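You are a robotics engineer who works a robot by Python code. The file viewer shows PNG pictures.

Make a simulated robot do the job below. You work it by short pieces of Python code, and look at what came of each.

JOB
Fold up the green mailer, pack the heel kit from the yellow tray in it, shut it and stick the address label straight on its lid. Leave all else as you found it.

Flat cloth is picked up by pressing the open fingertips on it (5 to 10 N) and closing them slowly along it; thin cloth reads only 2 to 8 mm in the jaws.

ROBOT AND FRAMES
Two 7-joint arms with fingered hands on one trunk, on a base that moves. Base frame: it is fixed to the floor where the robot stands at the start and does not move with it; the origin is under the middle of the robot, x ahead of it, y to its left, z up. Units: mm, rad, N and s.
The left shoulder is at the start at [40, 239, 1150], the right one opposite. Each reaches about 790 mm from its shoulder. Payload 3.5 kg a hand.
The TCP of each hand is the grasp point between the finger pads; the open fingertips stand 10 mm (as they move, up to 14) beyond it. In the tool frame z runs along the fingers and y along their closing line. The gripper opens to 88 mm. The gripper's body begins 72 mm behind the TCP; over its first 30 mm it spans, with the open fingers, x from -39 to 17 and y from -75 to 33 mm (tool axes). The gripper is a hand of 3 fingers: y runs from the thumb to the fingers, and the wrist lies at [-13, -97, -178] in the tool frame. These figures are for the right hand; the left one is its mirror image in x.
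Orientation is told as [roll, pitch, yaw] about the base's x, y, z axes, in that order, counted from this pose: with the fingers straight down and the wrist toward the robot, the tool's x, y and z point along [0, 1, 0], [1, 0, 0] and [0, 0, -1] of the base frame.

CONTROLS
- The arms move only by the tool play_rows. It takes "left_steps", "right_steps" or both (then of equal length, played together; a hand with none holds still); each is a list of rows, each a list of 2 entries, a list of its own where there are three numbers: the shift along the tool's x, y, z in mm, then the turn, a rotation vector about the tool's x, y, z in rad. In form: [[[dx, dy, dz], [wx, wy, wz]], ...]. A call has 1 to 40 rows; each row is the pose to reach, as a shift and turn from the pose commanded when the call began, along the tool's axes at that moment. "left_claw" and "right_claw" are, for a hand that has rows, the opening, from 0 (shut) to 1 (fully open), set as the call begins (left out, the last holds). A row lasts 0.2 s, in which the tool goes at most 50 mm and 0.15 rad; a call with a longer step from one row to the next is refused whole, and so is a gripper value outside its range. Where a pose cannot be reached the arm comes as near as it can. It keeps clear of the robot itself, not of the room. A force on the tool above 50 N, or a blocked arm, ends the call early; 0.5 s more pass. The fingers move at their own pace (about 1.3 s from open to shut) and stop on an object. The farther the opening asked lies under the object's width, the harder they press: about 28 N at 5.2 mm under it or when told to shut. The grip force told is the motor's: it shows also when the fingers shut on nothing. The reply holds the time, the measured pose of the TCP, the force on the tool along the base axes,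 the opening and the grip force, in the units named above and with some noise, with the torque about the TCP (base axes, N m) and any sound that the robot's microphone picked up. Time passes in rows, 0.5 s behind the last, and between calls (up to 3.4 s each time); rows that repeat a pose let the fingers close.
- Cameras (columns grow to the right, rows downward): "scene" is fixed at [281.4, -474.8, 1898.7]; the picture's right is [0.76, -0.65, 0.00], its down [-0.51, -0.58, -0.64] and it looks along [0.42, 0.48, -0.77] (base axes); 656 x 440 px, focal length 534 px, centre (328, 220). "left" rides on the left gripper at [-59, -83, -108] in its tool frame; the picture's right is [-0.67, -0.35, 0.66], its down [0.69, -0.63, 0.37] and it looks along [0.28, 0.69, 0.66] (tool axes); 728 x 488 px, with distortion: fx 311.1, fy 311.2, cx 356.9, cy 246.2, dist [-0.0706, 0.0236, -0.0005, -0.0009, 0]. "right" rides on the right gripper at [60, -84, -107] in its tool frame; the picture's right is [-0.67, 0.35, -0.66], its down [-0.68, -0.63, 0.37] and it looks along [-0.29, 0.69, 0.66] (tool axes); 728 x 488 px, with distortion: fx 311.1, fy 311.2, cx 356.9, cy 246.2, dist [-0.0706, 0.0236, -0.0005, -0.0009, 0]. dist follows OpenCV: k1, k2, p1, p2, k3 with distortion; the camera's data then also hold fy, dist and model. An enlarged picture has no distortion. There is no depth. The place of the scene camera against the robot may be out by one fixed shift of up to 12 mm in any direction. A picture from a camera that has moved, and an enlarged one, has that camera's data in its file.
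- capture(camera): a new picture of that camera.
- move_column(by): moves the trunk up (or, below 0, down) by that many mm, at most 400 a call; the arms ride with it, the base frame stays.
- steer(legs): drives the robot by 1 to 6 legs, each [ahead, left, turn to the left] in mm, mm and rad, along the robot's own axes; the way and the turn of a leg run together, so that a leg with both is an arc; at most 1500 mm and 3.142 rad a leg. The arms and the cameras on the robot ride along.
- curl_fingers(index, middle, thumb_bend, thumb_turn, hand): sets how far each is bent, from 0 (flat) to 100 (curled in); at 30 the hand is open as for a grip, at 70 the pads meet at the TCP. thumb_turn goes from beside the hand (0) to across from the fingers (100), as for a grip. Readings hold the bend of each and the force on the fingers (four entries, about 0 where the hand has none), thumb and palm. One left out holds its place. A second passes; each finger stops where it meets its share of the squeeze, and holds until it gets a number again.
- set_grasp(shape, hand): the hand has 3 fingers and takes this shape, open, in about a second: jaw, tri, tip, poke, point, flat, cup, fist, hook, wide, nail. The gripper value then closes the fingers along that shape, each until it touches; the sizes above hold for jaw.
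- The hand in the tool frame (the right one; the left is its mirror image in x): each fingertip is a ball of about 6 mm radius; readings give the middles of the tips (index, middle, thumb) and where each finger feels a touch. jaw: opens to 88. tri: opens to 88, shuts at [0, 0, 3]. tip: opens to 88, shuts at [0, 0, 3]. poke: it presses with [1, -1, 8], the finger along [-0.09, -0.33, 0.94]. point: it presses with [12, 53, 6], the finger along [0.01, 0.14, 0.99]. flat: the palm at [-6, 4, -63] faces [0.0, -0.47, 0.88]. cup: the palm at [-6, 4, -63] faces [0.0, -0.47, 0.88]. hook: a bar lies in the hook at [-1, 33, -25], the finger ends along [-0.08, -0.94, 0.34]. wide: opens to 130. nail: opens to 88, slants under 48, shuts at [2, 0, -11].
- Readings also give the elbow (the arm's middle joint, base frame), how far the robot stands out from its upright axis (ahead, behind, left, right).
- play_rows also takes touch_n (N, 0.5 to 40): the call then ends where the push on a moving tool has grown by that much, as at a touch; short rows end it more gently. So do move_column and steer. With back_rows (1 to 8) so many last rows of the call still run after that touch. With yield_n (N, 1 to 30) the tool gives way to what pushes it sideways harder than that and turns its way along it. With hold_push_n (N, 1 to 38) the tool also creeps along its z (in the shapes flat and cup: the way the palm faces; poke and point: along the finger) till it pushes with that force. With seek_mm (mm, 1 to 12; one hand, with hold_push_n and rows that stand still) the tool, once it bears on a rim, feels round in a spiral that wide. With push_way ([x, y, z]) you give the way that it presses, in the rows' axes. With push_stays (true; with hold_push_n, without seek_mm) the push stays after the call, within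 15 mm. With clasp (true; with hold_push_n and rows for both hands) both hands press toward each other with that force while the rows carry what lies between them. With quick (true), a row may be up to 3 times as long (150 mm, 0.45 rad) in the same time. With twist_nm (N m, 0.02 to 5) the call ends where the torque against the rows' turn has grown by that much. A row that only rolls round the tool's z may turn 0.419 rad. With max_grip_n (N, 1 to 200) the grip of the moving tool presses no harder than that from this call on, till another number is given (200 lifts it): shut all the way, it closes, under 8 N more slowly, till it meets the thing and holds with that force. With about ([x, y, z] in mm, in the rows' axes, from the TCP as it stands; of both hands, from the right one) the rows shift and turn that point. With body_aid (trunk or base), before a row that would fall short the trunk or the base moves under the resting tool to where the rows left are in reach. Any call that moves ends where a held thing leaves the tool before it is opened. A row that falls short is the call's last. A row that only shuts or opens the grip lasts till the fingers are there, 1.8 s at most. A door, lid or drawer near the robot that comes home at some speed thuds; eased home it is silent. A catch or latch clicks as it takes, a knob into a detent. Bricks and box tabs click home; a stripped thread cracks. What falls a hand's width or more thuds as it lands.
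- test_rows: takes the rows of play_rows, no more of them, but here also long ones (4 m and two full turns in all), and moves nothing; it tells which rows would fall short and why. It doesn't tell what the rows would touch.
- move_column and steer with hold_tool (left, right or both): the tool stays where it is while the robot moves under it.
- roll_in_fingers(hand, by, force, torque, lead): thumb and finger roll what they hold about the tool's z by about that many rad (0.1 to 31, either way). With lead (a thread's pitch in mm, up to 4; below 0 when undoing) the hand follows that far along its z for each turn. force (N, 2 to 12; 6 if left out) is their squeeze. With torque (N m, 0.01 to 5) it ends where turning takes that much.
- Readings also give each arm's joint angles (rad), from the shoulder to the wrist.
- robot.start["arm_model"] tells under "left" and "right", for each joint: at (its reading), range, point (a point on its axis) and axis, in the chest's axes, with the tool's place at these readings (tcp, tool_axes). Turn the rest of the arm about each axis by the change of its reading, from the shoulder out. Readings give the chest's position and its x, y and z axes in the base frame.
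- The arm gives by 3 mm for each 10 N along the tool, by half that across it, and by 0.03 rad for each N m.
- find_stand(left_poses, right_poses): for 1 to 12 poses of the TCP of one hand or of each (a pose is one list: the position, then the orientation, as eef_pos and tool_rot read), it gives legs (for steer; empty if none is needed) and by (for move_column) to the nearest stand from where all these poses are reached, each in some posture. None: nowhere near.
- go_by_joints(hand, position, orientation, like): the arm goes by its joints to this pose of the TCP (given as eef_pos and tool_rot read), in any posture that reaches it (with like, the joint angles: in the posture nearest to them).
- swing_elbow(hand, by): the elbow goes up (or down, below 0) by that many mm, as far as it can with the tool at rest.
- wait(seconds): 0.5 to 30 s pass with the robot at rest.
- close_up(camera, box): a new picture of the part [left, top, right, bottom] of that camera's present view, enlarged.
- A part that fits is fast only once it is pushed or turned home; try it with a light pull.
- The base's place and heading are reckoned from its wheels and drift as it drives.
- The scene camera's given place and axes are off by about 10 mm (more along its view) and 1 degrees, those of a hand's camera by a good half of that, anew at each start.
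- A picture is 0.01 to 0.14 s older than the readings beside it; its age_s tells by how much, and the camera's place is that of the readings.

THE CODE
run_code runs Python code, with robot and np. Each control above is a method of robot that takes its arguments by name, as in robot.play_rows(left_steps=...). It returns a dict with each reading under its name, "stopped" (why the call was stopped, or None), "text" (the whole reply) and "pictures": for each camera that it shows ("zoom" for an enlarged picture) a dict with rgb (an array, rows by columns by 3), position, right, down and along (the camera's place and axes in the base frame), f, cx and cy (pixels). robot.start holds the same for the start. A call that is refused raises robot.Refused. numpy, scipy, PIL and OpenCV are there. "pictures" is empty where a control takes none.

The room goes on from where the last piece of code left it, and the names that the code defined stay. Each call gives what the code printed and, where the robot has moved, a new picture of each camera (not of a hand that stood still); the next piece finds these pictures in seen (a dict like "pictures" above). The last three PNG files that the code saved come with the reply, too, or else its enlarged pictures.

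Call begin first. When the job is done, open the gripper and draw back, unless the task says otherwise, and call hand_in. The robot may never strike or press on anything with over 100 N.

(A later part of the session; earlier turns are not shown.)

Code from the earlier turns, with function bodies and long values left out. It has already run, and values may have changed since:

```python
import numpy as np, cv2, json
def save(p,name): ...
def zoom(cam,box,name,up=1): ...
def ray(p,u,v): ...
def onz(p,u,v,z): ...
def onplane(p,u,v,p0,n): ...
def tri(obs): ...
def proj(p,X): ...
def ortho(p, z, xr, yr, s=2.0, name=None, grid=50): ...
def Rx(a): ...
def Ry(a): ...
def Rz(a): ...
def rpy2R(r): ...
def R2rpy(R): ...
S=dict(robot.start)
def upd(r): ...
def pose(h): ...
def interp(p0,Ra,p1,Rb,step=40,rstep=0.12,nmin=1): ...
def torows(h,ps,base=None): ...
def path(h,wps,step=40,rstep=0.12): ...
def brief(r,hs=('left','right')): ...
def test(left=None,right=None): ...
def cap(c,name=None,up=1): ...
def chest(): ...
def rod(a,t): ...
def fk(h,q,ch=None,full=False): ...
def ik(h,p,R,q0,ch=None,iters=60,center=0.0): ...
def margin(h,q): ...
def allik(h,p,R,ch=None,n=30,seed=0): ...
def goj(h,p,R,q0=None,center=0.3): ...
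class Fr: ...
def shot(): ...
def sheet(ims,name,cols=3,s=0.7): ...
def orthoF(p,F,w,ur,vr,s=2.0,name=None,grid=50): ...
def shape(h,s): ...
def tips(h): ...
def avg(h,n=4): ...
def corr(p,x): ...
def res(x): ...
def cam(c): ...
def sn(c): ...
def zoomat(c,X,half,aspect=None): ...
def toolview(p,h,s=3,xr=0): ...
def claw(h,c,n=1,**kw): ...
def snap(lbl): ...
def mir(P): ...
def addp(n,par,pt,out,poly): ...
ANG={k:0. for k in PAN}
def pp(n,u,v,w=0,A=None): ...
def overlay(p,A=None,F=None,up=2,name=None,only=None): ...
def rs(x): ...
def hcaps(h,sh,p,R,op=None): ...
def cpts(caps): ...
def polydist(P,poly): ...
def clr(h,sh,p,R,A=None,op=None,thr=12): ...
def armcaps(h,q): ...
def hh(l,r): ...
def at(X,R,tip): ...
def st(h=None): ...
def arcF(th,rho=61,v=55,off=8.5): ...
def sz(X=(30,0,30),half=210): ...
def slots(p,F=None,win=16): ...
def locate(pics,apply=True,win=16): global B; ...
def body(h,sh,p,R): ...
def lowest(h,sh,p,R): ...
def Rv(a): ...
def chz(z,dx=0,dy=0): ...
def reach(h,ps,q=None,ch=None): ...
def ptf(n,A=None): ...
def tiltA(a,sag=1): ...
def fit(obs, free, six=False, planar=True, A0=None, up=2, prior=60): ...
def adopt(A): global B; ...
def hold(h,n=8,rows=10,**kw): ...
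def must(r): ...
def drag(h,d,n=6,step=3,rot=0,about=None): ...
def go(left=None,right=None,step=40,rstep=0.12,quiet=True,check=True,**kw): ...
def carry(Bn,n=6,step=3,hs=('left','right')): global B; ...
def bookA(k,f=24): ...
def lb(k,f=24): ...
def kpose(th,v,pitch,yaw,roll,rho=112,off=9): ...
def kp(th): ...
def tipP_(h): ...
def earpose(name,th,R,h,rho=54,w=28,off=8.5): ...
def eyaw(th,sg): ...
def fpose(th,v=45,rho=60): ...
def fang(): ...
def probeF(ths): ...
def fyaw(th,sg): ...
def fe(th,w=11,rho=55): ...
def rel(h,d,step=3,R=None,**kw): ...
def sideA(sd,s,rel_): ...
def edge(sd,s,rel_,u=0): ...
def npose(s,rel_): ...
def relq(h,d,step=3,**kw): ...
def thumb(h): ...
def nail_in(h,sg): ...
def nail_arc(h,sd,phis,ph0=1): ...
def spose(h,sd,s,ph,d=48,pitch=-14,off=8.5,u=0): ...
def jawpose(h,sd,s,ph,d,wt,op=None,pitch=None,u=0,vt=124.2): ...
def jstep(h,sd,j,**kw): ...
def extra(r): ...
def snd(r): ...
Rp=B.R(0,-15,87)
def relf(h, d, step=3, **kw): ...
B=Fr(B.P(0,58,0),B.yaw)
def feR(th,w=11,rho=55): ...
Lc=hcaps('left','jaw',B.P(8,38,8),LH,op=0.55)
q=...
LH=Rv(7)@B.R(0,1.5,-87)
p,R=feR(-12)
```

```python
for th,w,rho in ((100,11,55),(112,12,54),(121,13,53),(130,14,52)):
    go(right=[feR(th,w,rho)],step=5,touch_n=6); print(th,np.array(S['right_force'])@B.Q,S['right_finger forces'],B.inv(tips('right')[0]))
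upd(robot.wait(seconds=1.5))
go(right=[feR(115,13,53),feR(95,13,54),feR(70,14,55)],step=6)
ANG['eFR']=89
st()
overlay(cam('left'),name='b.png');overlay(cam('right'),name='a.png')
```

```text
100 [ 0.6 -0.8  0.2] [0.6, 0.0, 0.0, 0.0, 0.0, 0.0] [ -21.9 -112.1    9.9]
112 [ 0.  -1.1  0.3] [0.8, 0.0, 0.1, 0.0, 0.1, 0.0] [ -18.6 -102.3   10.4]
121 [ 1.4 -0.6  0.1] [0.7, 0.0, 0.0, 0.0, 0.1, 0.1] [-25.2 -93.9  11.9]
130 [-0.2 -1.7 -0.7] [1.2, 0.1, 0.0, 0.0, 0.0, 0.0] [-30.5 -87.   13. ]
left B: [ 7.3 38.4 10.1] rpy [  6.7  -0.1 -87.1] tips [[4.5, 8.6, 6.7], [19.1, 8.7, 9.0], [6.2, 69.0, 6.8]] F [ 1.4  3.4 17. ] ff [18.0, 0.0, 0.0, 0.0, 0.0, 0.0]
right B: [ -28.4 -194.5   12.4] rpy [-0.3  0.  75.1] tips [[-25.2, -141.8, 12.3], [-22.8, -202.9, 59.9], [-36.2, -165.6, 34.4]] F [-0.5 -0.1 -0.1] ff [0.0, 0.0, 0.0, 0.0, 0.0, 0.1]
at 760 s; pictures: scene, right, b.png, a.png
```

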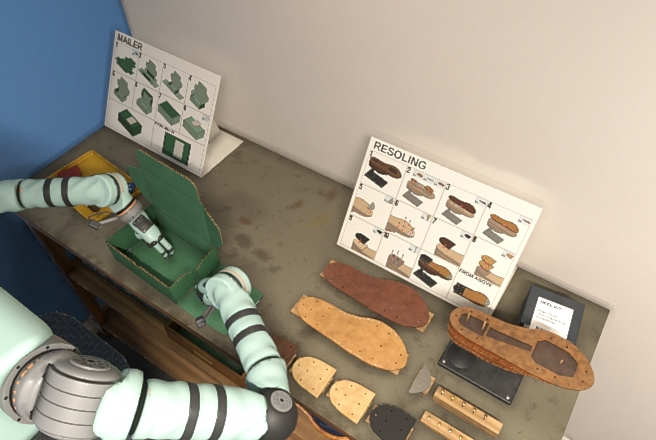

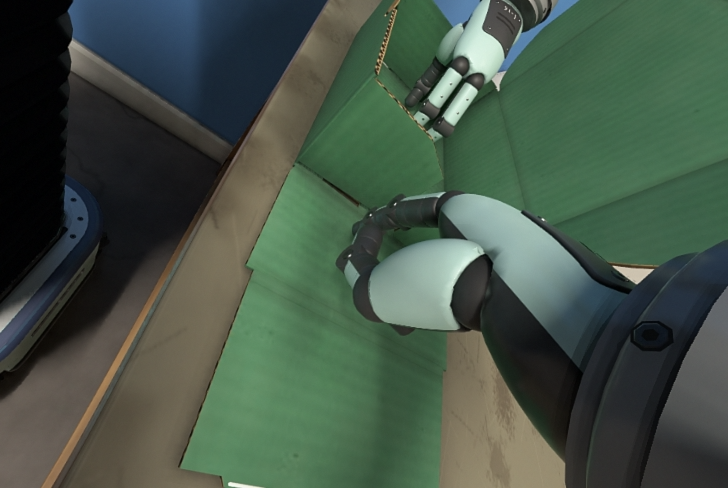

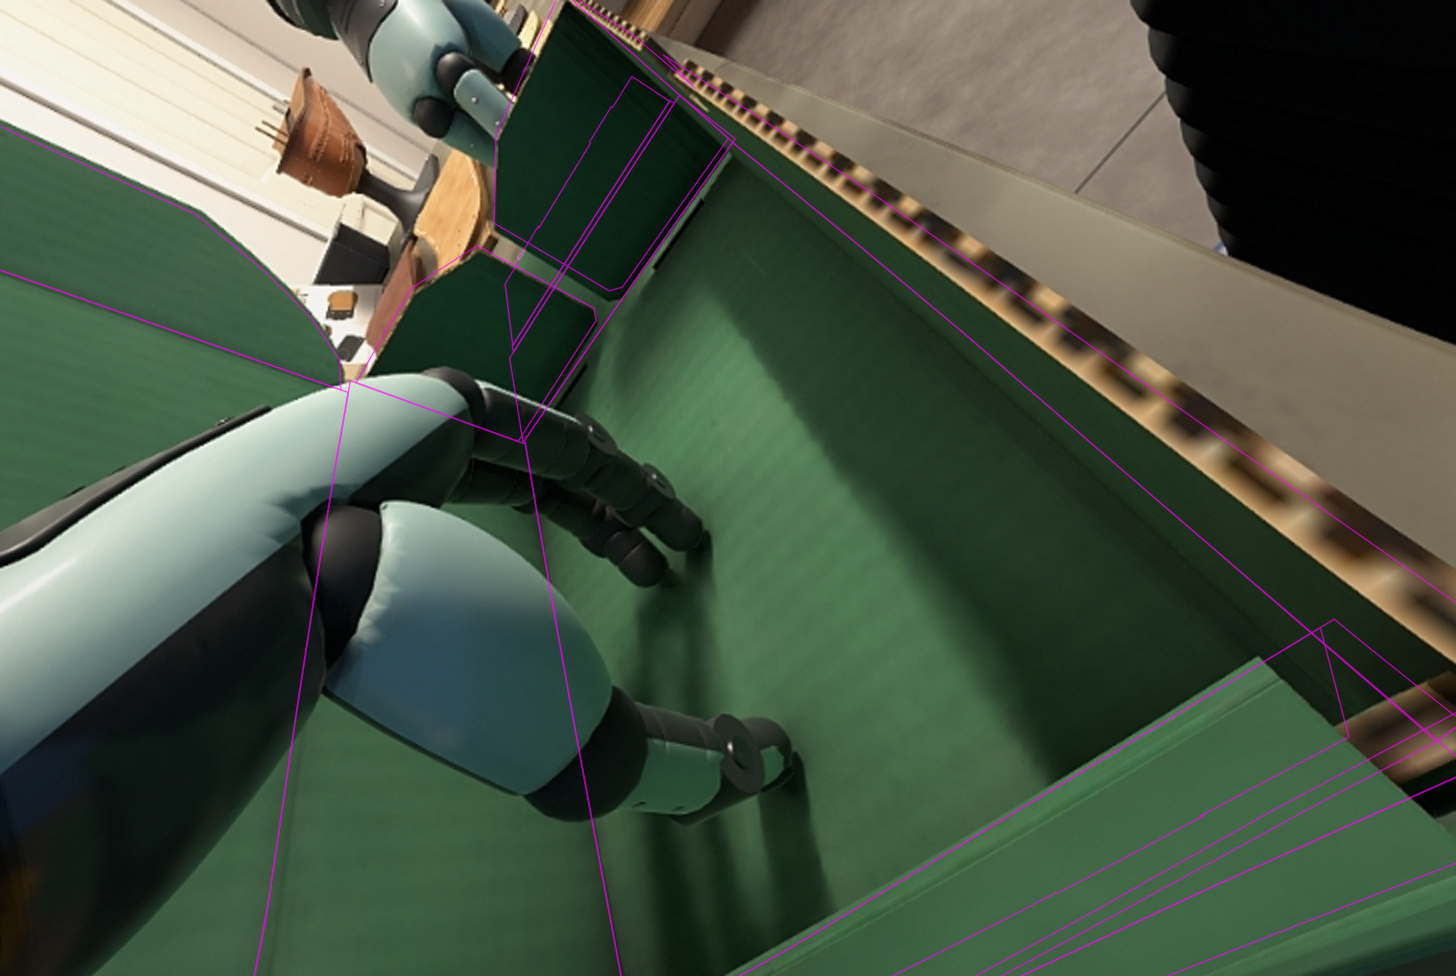

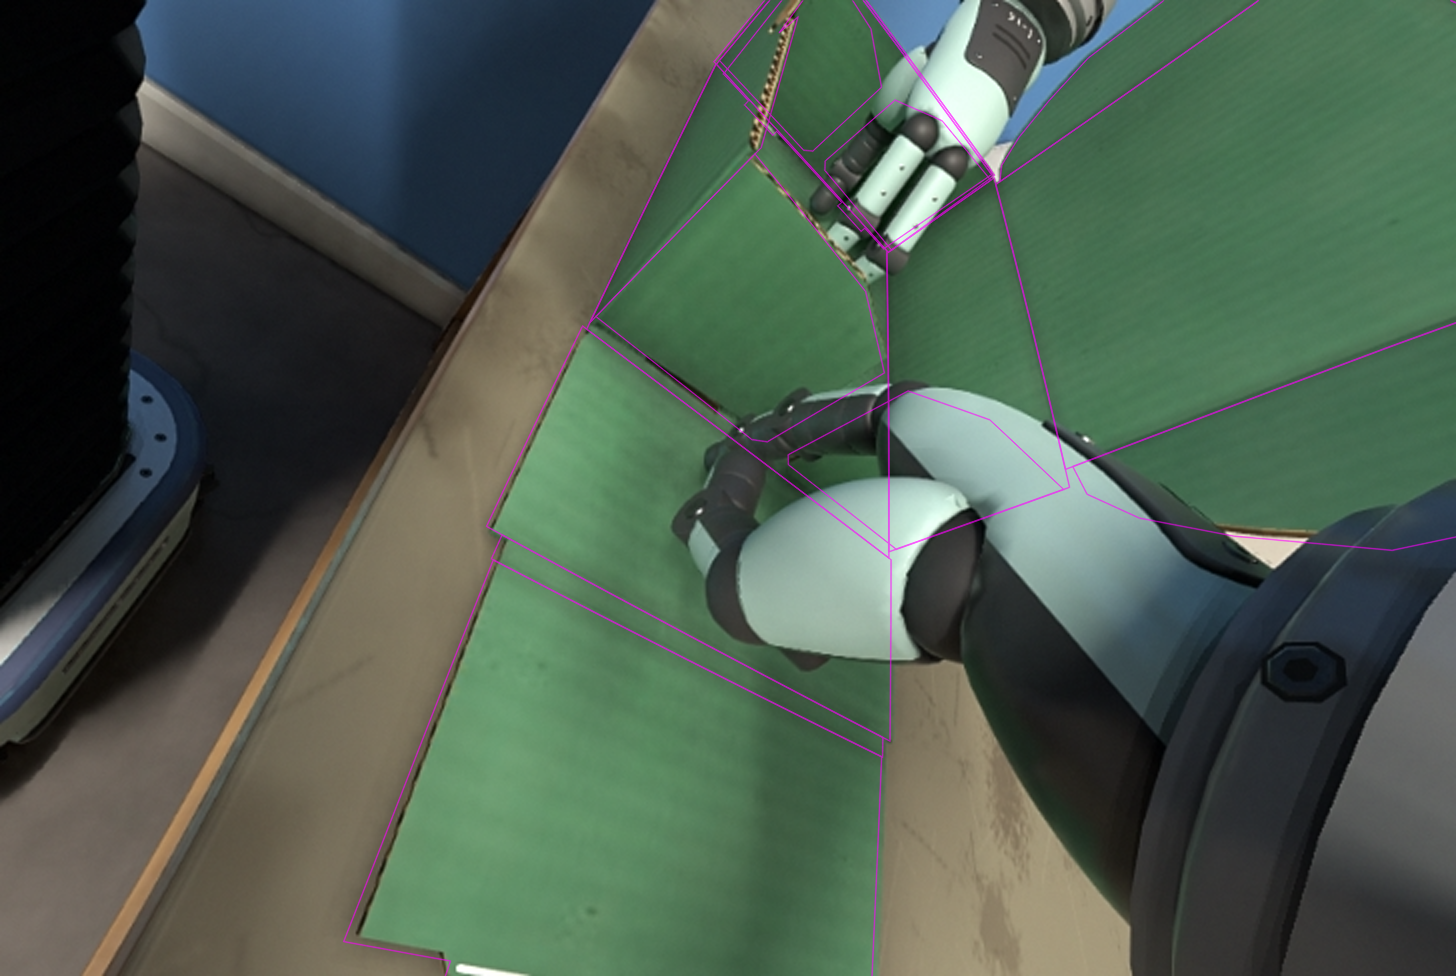

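```python
relf('right',[0,-15,0],8); relf('right',[0,0,100],20)
shape('right','jaw'); claw('right',0.4)
def dpose(a,rho=38,w=172,yaw0=0,pitch=0,sd='R'):
    sg=1 if sd=='L' else -1
    A={**ANG,'d'+sd:a}
    X=pp('d'+sd,146.5+w-73,sg*(104.5+rho),0,A=A)
    R=B.R(0,0,yaw0+sg*a)@B.Q.T@B.R(0,pitch,0)@(B.R(0,0,0).T@B.R(0,0,0)) if False else B.R(0,pitch,yaw0+sg*a)
    return B.P(X),R
q=np.array(S['right_joint angles']); Lc=hcaps('left','jaw',*pose('left'),op=0.55)
for pit in (0,-15):
  for a in (10,-15,-40):
    p,R=dpose(a,pitch=pit); q,ep,er=ik('right',p,R,q)
    print(pit,a,B.inv(p),clr('right','jaw',p,R,A={**ANG,'dR':a},op=0.1,thr=14),body('right','jaw',p,R),hh(Lc,hcaps('right','jaw',p,R,op=.1)),round(ep,1),round(er,3),q.round(2))
print(robot.start['arm_model']['right'])
overlay(sz((60,-80,130),130),name='a.png')
```

```text
right jaw [[4.6, 49.2, 2.1], [-9.2, 42.2, 4.4], [1.5, -45.7, 2.2]] [30.0, 37.0, 34.0, 96.0]
0 10 [  70.4 -141.9  171.6] {'dR': ('i2', 0.9)} ('wrist', 205) ('wrist', 'cam', 157.0) 0.0 0.0 [ 1.4  0.6 -1.1  1.9  1.5 -2.2  2.3]
0 -15 [  86.8 -141.2  171.3] {'dR': ('i2', 0.9)} ('wrist', 227) ('palm', 'i2', 173.0) 0.0 0.0 [ 1.2  0.7 -0.9  1.9  1.3 -1.8  1.6]
0 -40 [ 101.4 -133.6  171. ] {'dR': ('i2', 0.9)} ('cam', 247) ('palm', 'i2', 170.3) 0.0 0.0 [ 1.2  0.7 -0.8  1.8  1.4 -1.5  0.9]
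-15 10 [  70.4 -141.9  171.6] {'dR': ('i2', 1.3)} ('wrist', 163) ('wrist', 'cam', 141.7) 0.0 0.0 [ 1.1  0.5 -1.   2.   1.2 -2.4  2.4]
-15 -15 [  86.8 -141.2  171.3] {'dR': ('i2', 1.3)} ('wrist', 186) ('palm', 't2', 172.8) 0.0 0.0 [ 1.2  0.8 -1.   2.   1.  -1.7  1.7]
-15 -40 [ 101.4 -133.6  171. ] {'dR': ('i2', 1.3)} ('cam', 225) ('palm', 'i2', 171.6) 0.0 0.0 [ 1.2  0.9 -1.   1.9  1.1 -1.1  1. ]
{'at': [1.40761, 1.66714, -1.21353, 2.02161, -2.15409, 1.16326, -2.61136], 'range': [[-1.15192, 2.96706], [-0.40143, 2.56563], [-2.56563, 2.56563], [0.03491, 2.51327], [-2.86234, 2.86234], [-2.86234, 2.86234], [-3.00197, 3.00197]], 'point': [[38.0, -173.3, 0.9], [57.7, -235.8, 16.9], [75.7, -321.2, 40.2], [145.4, -513.6, 98.4], [234.0, -477.8, 107.5], [385.4, -355.9, 108.9], [424.4, -355.9, 70.1]], 'axis': [[-0.0004, -0.9554, 0.2953], [-0.1609, -0.2913, -0.943], [0.1992, -0.9454, 0.2581], [-0.1872, 0.2218, 0.957], [0.779, 0.627, 0.0071], [0.0464, 0.7476, -0.6626], [0.7091, 0.0001, -0.7052]], 'slides': [False, False, False, False, False, False, False], 'tcp': [506.5, -343.1, -53.4], 'tool_axes': [[0.0007, 1.0, 0.0009], [0.9899, -0.0008, 0.1419], [0.1419, 0.0008, -0.9899]]}
at 765 s; pictures: scene, right, a.png
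```

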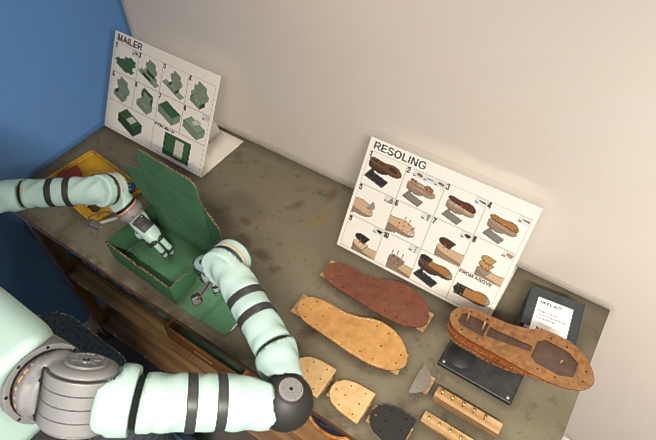

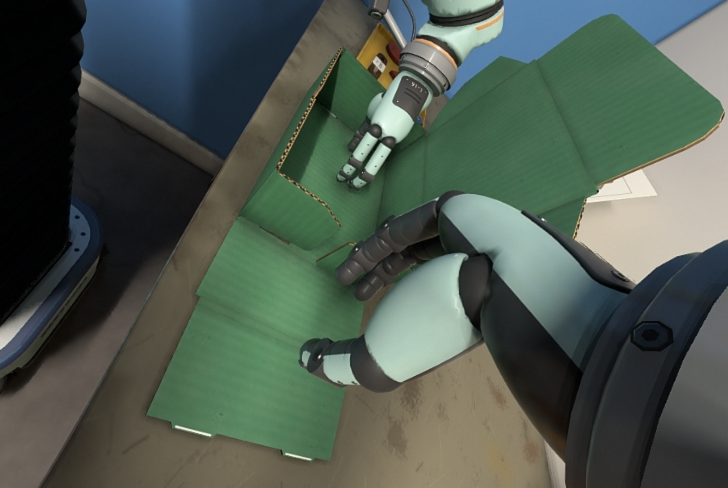

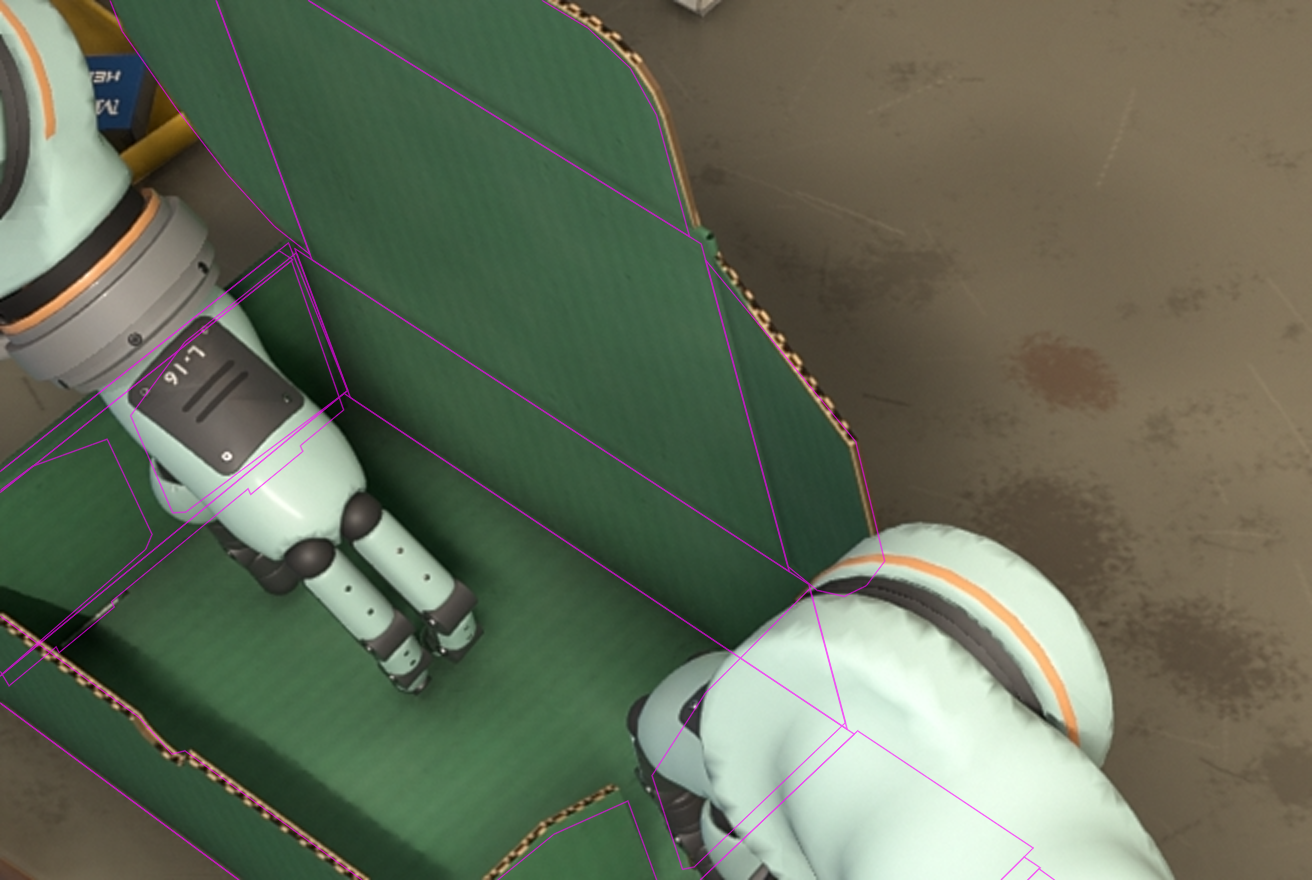

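```python
ANG['dR']=12; ANG['eFR']=92
def dpose(a,rho=40,w=170,lean=0,pitch=0,sd='R'):
    sg=1 if sd=='L' else -1
    A={**ANG,'d'+sd:a}
    X=pp('d'+sd,146.5+w-73,sg*(104.5+rho),0,A=A)
    return B.P(X),B.R(-sg*lean,pitch,sg*a)
for lean in (0,15,25):
  q=np.array(S['right_joint angles'])
  for a in (12,-15,-40):
    p,R=dpose(a,lean=lean); q,ep,er=ik('right',p,R,q)
    print(lean,a,R[:,2]@B.Q,clr('right','jaw',p,R,A={**ANG,'dR':a},op=0.1,thr=14),body('right','jaw',p,R),round(ep,1),round(er,3),q.round(2))
  p,R=dpose(12,lean=lean)
  ps=path('right',[(B.P(-10,-220,230),B.R(0,0,45)),(p-R[:,2]*55,R),(p,R),dpose(-15,lean=lean),dpose(-40,lean=lean)],40,0.14)
  print(len(ps)); test(right=ps)
```

```text
0 12 [ 0.  0. -1.] {'dR': ('i2', 0.9)} ('wrist', 203) 0.0 0.0 [ 1.4  0.6 -1.1  1.9  1.5 -2.2  2.4]
0 -15 [ 0.  0. -1.] {'dR': ('i2', 0.9)} ('wrist', 228) 0.0 0.0 [ 1.2  0.7 -0.9  1.9  1.3 -1.8  1.6]
0 -40 [ 0.  0. -1.] {'dR': ('i2', 0.9)} ('cam', 248) 0.0 0.0 [ 1.2  0.7 -0.8  1.7  1.4 -1.5  0.9]
22
every row is in reach
right fingertips at the last pose, as now bent (base frame): [[613.0, 301.0, 970.0], [625.0, 293.0, 969.0], [590.0, 261.0, 970.0]]
15 12 [ 0.1  0.3 -1. ] {'dR': ('i2', 0.9)} ('wrist', 192) 0.0 0.0 [ 1.2  0.7 -0.9  2.   1.3 -2.   2.3]
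15 -15 [-0.1  0.3 -1. ] {'dR': ('i2', 0.9)} ('wrist', 239) 0.0 0.0 [ 1.1  0.8 -0.8  1.9  1.3 -1.5  1.5]
15 -40 [-0.2  0.2 -1. ] {'dR': ('i2', 0.9)} ('cam', 268) 0.0 0.0 [ 1.2  0.7 -0.8  1.6  1.6 -1.3  0.8]
22
every row is in reach
right fingertips at the last pose, as now bent (base frame): [[613.0, 301.0, 971.0], [624.0, 294.0, 967.0], [589.0, 262.0, 970.0]]
25 12 [ 0.1  0.4 -0.9] {'dR': ('i2', 0.9)} ('wrist', 186) 0.0 0.0 [ 1.1  0.8 -0.8  2.1  1.2 -1.8  2.2]
25 -15 [-0.1  0.4 -0.9] {'dR': ('i2', 0.9)} ('wrist', 248) 0.0 0.0 [ 1.1  0.8 -0.8  1.9  1.4 -1.3  1.4]
25 -40 [-0.3  0.3 -0.9] {'dR': ('i2', 0.9)} ('cam', 283) 0.0 0.0 [ 1.1  0.8 -0.8  1.6  1.8 -1.2  0.7]
22
every row is in reach
right fingertips at the last pose, as now bent (base frame): [[613.0, 301.0, 972.0], [623.0, 294.0, 966.0], [589.0, 262.0, 970.0]]
at 765 s; pictures: scene
```

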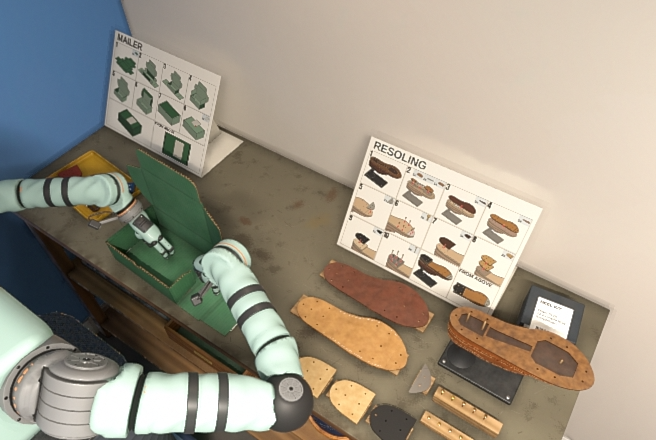

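```python
p,R=dpose(12,lean=15)
go(right=[(B.P(-10,-220,235),B.R(0,0,45)),(p-R[:,2]*70,R)],step=30,rstep=0.12)
overlay(cam('right'),name='a.png')
go(right=[(p,R)],step=8,touch_n=3); st('right')
overlay(cam('right'),name='b.png')
```

```text
right B: [  69.6 -143.1  170.6] rpy [ 15.1  -0.1 -12.1] tips [[93.4, -142.8, 168.9], [91.4, -155.5, 164.9], [45.4, -136.9, 168.2]] F [-0.5 -0.6  1.2] ff [0.0, 0.1, 0.1, 0.1, 0.0, 0.1]
at 772 s; pictures: scene, right, a.png, b.png
```

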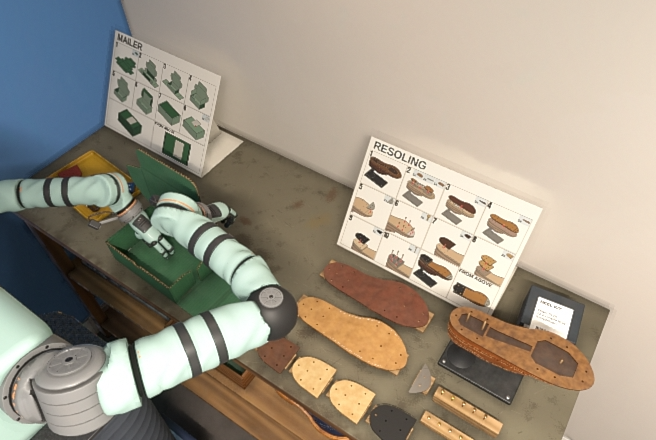

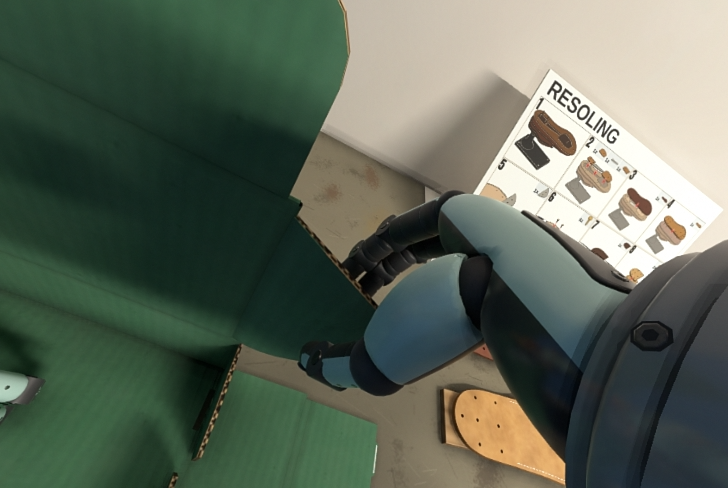

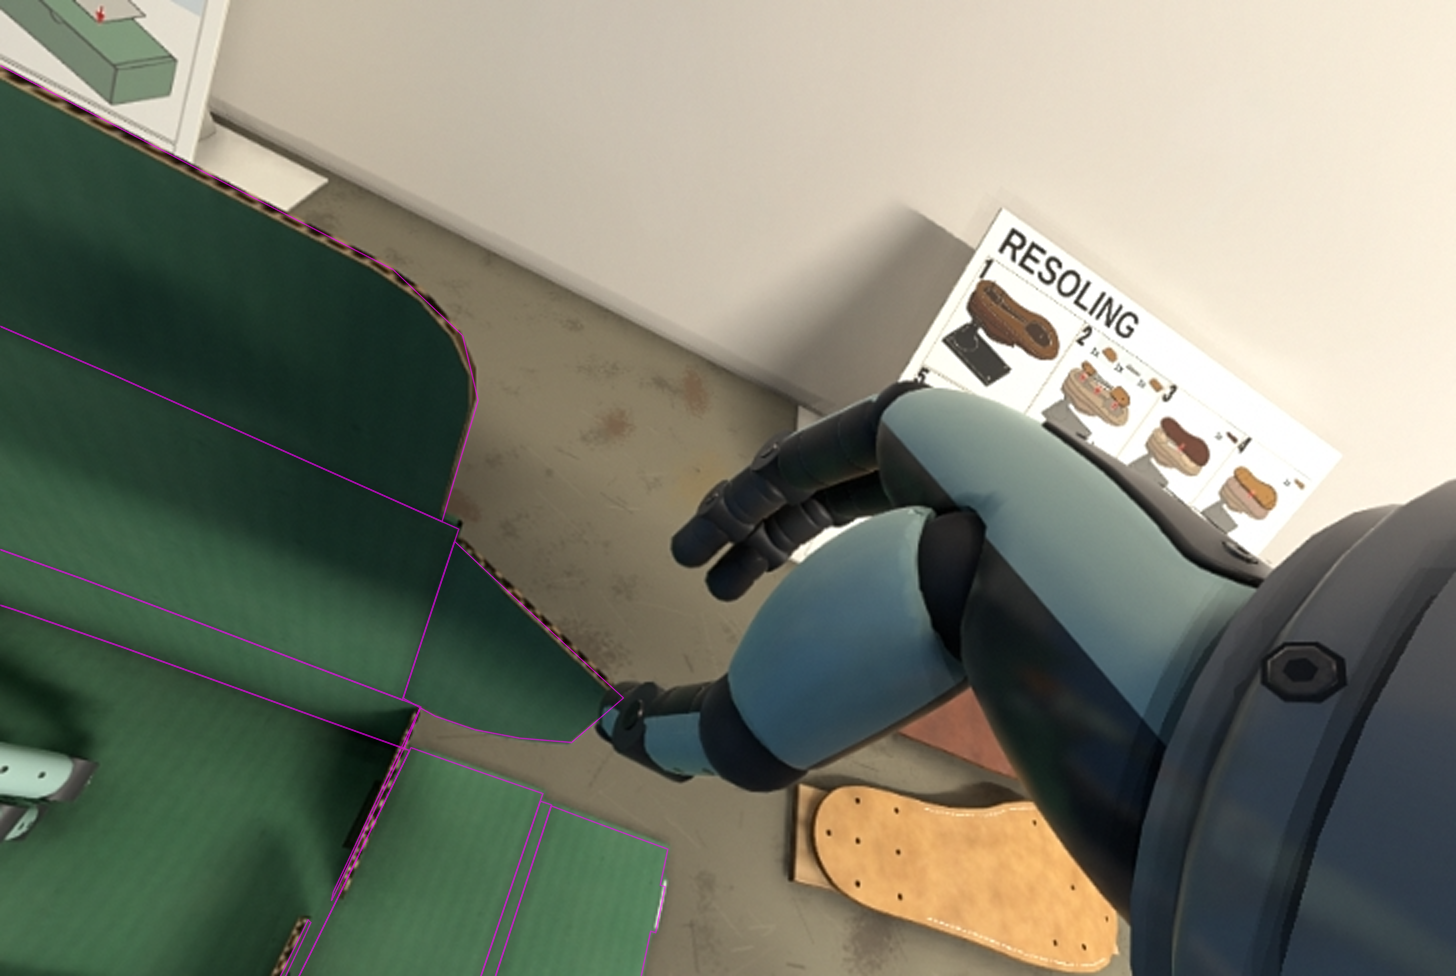

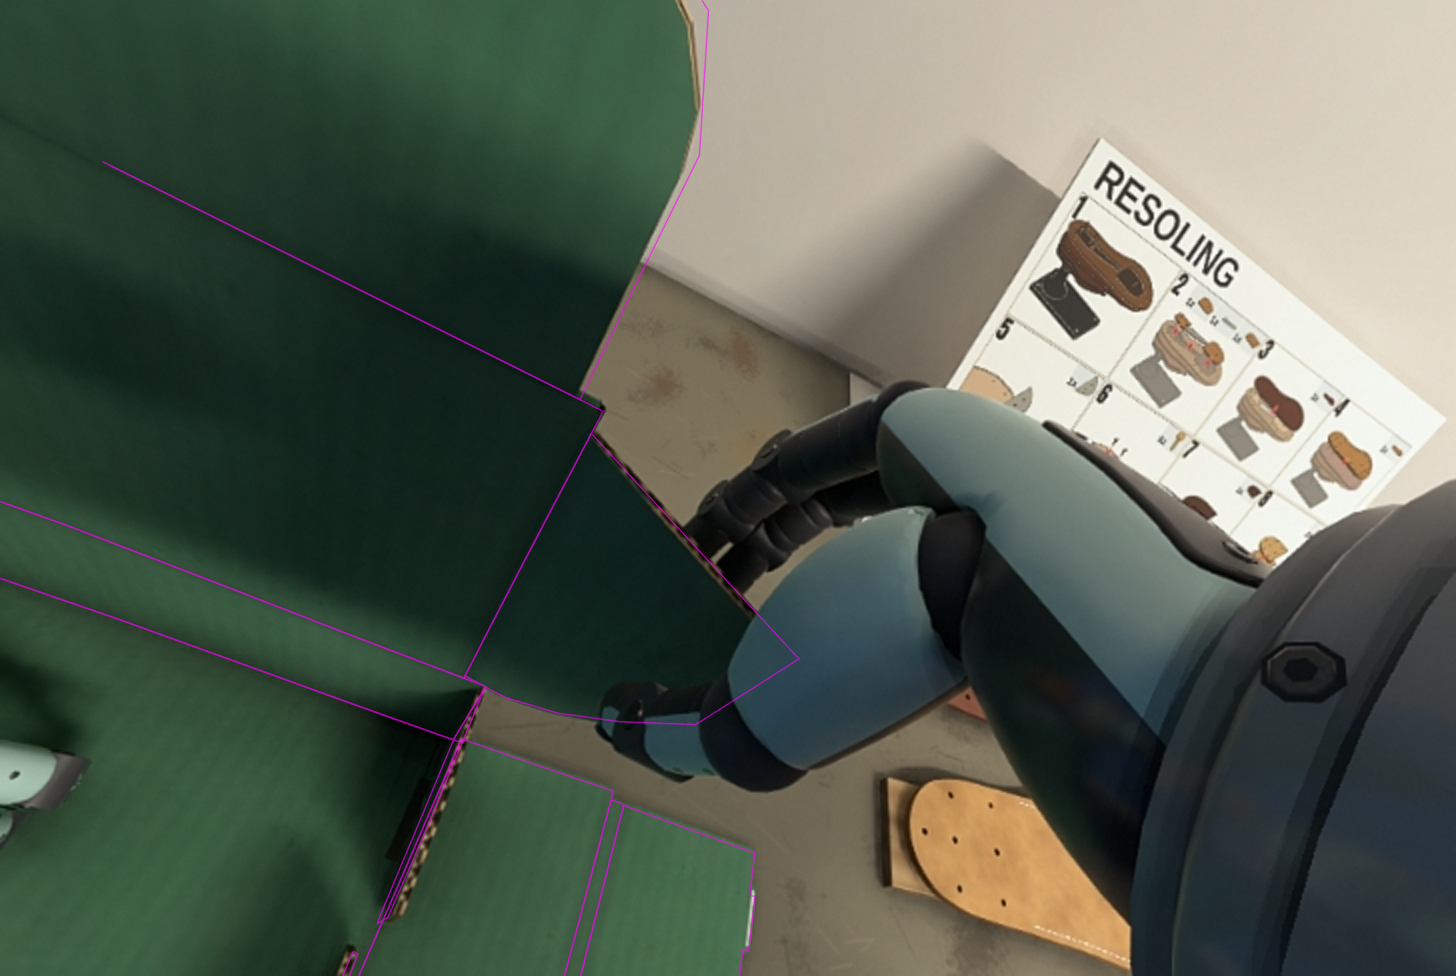

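```python
r=claw('right',0,n=5,max_grip_n=26); st('right')
for a in (0,-14,-27,-38):
    go(right=[dpose(a,lean=15)],step=4,rstep=0.07,touch_n=5); print(a,np.array(S['right_force'])@B.Q,np.array(S['right_ft_torque'])@B.Q,S['right_finger forces'],S['right_opening'])
ANG['dR']=-38
overlay(cam('right'),name='a.png'); overlay(cam('left'),name='b.png')
```

```text
right B: [  69.5 -143.4  170.3] rpy [ 15.1  -0.1 -12.1] tips [[73.0, -138.3, 167.9], [70.2, -150.3, 165.2], [63.2, -140.5, 168.1]] F [ 0.1 -0.5 -0.2] ff [16.1, 9.0, 0.0, 0.0, 24.9, 0.0]
0 [ 0.1 -0.6 -0.3] [ 0.  0. -0.] [16.7, 8.3, 0.0, 0.1, 25.0, 0.0] 0.0
-14 [-0.6 -2.5  3.1] [ 0.   0.  -0.1] [18.0, 7.3, 0.1, 0.1, 25.3, 0.0] 0.0
-27 [ 0.2 -5.3  2.7] [-0. -0.  0.] [17.5, 7.7, 0.0, 0.0, 26.4, 0.0] 0.0
-38 [ 0.9 -6.8  3.9] [0. 0. 0.] [17.0, 7.8, 0.0, 0.0, 27.2, 0.0] 0.0
at 780 s; pictures: scene, right, a.png, b.png
```

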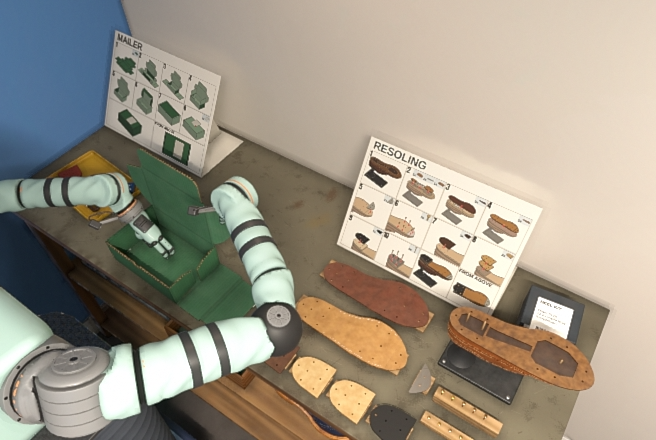

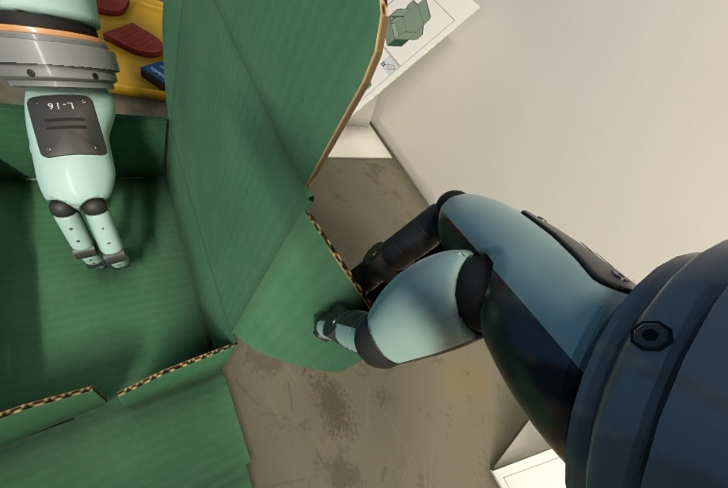

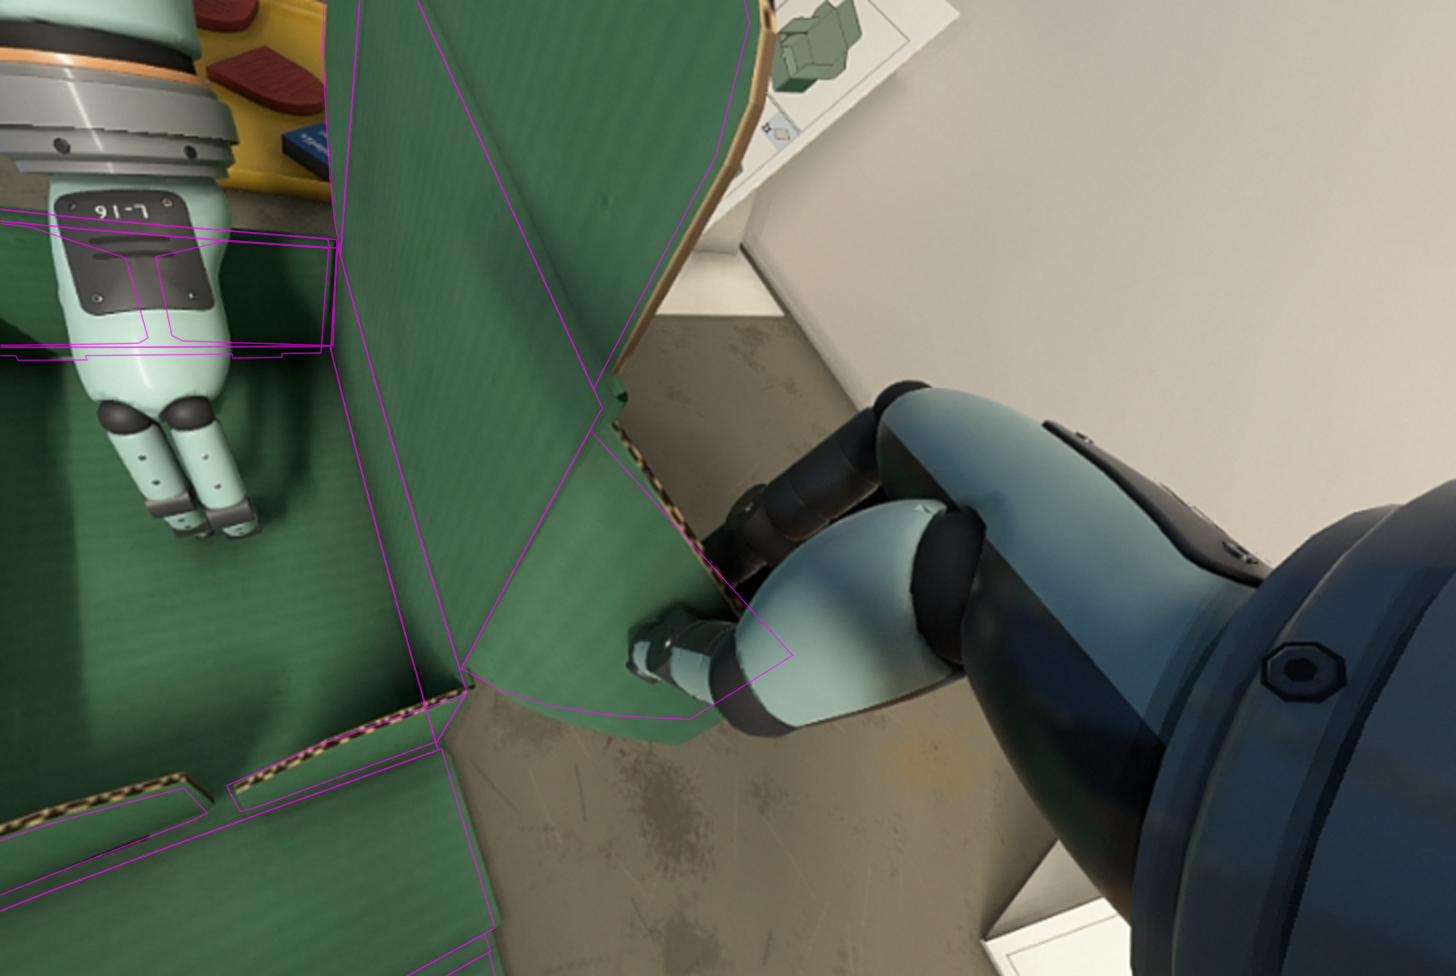

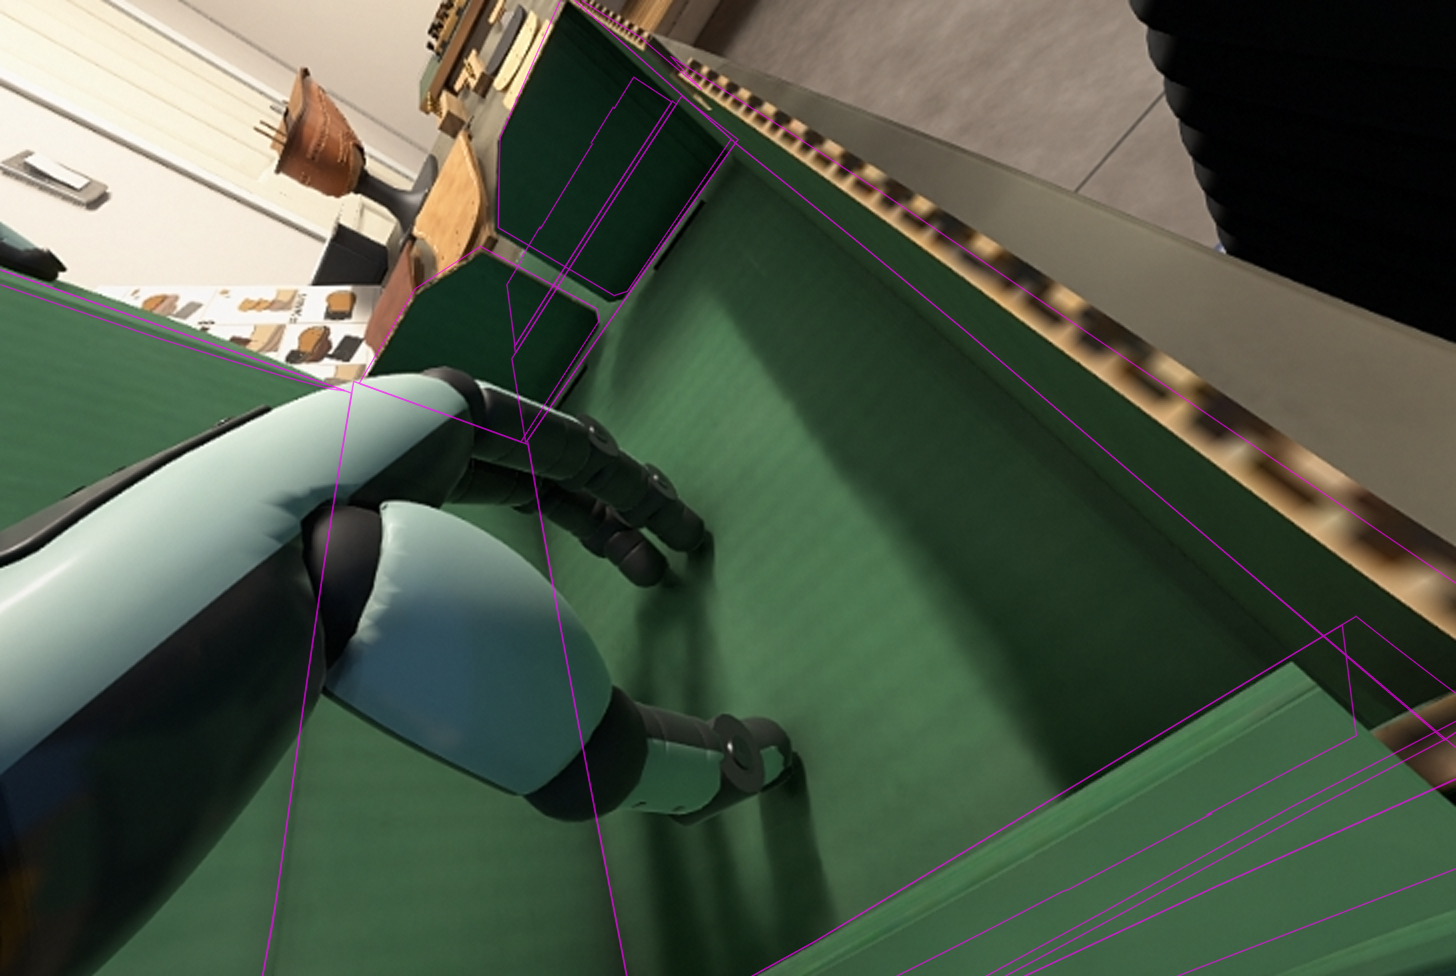

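```python
p,R=dpose(-41,lean=15); R=B.R(15,0,50); p=p+B.Q@[1,-3,1]
go(right=[(p,R)],step=3,rstep=0.06,touch_n=5); print(np.array(S['right_force'])@B.Q,S['right_finger forces'])
overlay(cam('right'),name='a.png')
upd(robot.wait(seconds=2))
go(right=[dpose(-25,lean=15),dpose(-3,lean=15)],step=4,rstep=0.08); print(np.array(S['right_force'])@B.Q)
claw('right',0.45,n=3); ANG['dR']=-3
p,R=pose('right'); go(right=[(p-R[:,2]*60,R)],step=12)
overlay(cam('right'),name='b.png')
```

```text
[ 0.   0.2 -1.1] [20.6, 5.4, 0.0, 0.0, 26.1, 0.0]
[-0.   4.7  1. ]
at 790 s; pictures: scene, right, a.png, b.png
```

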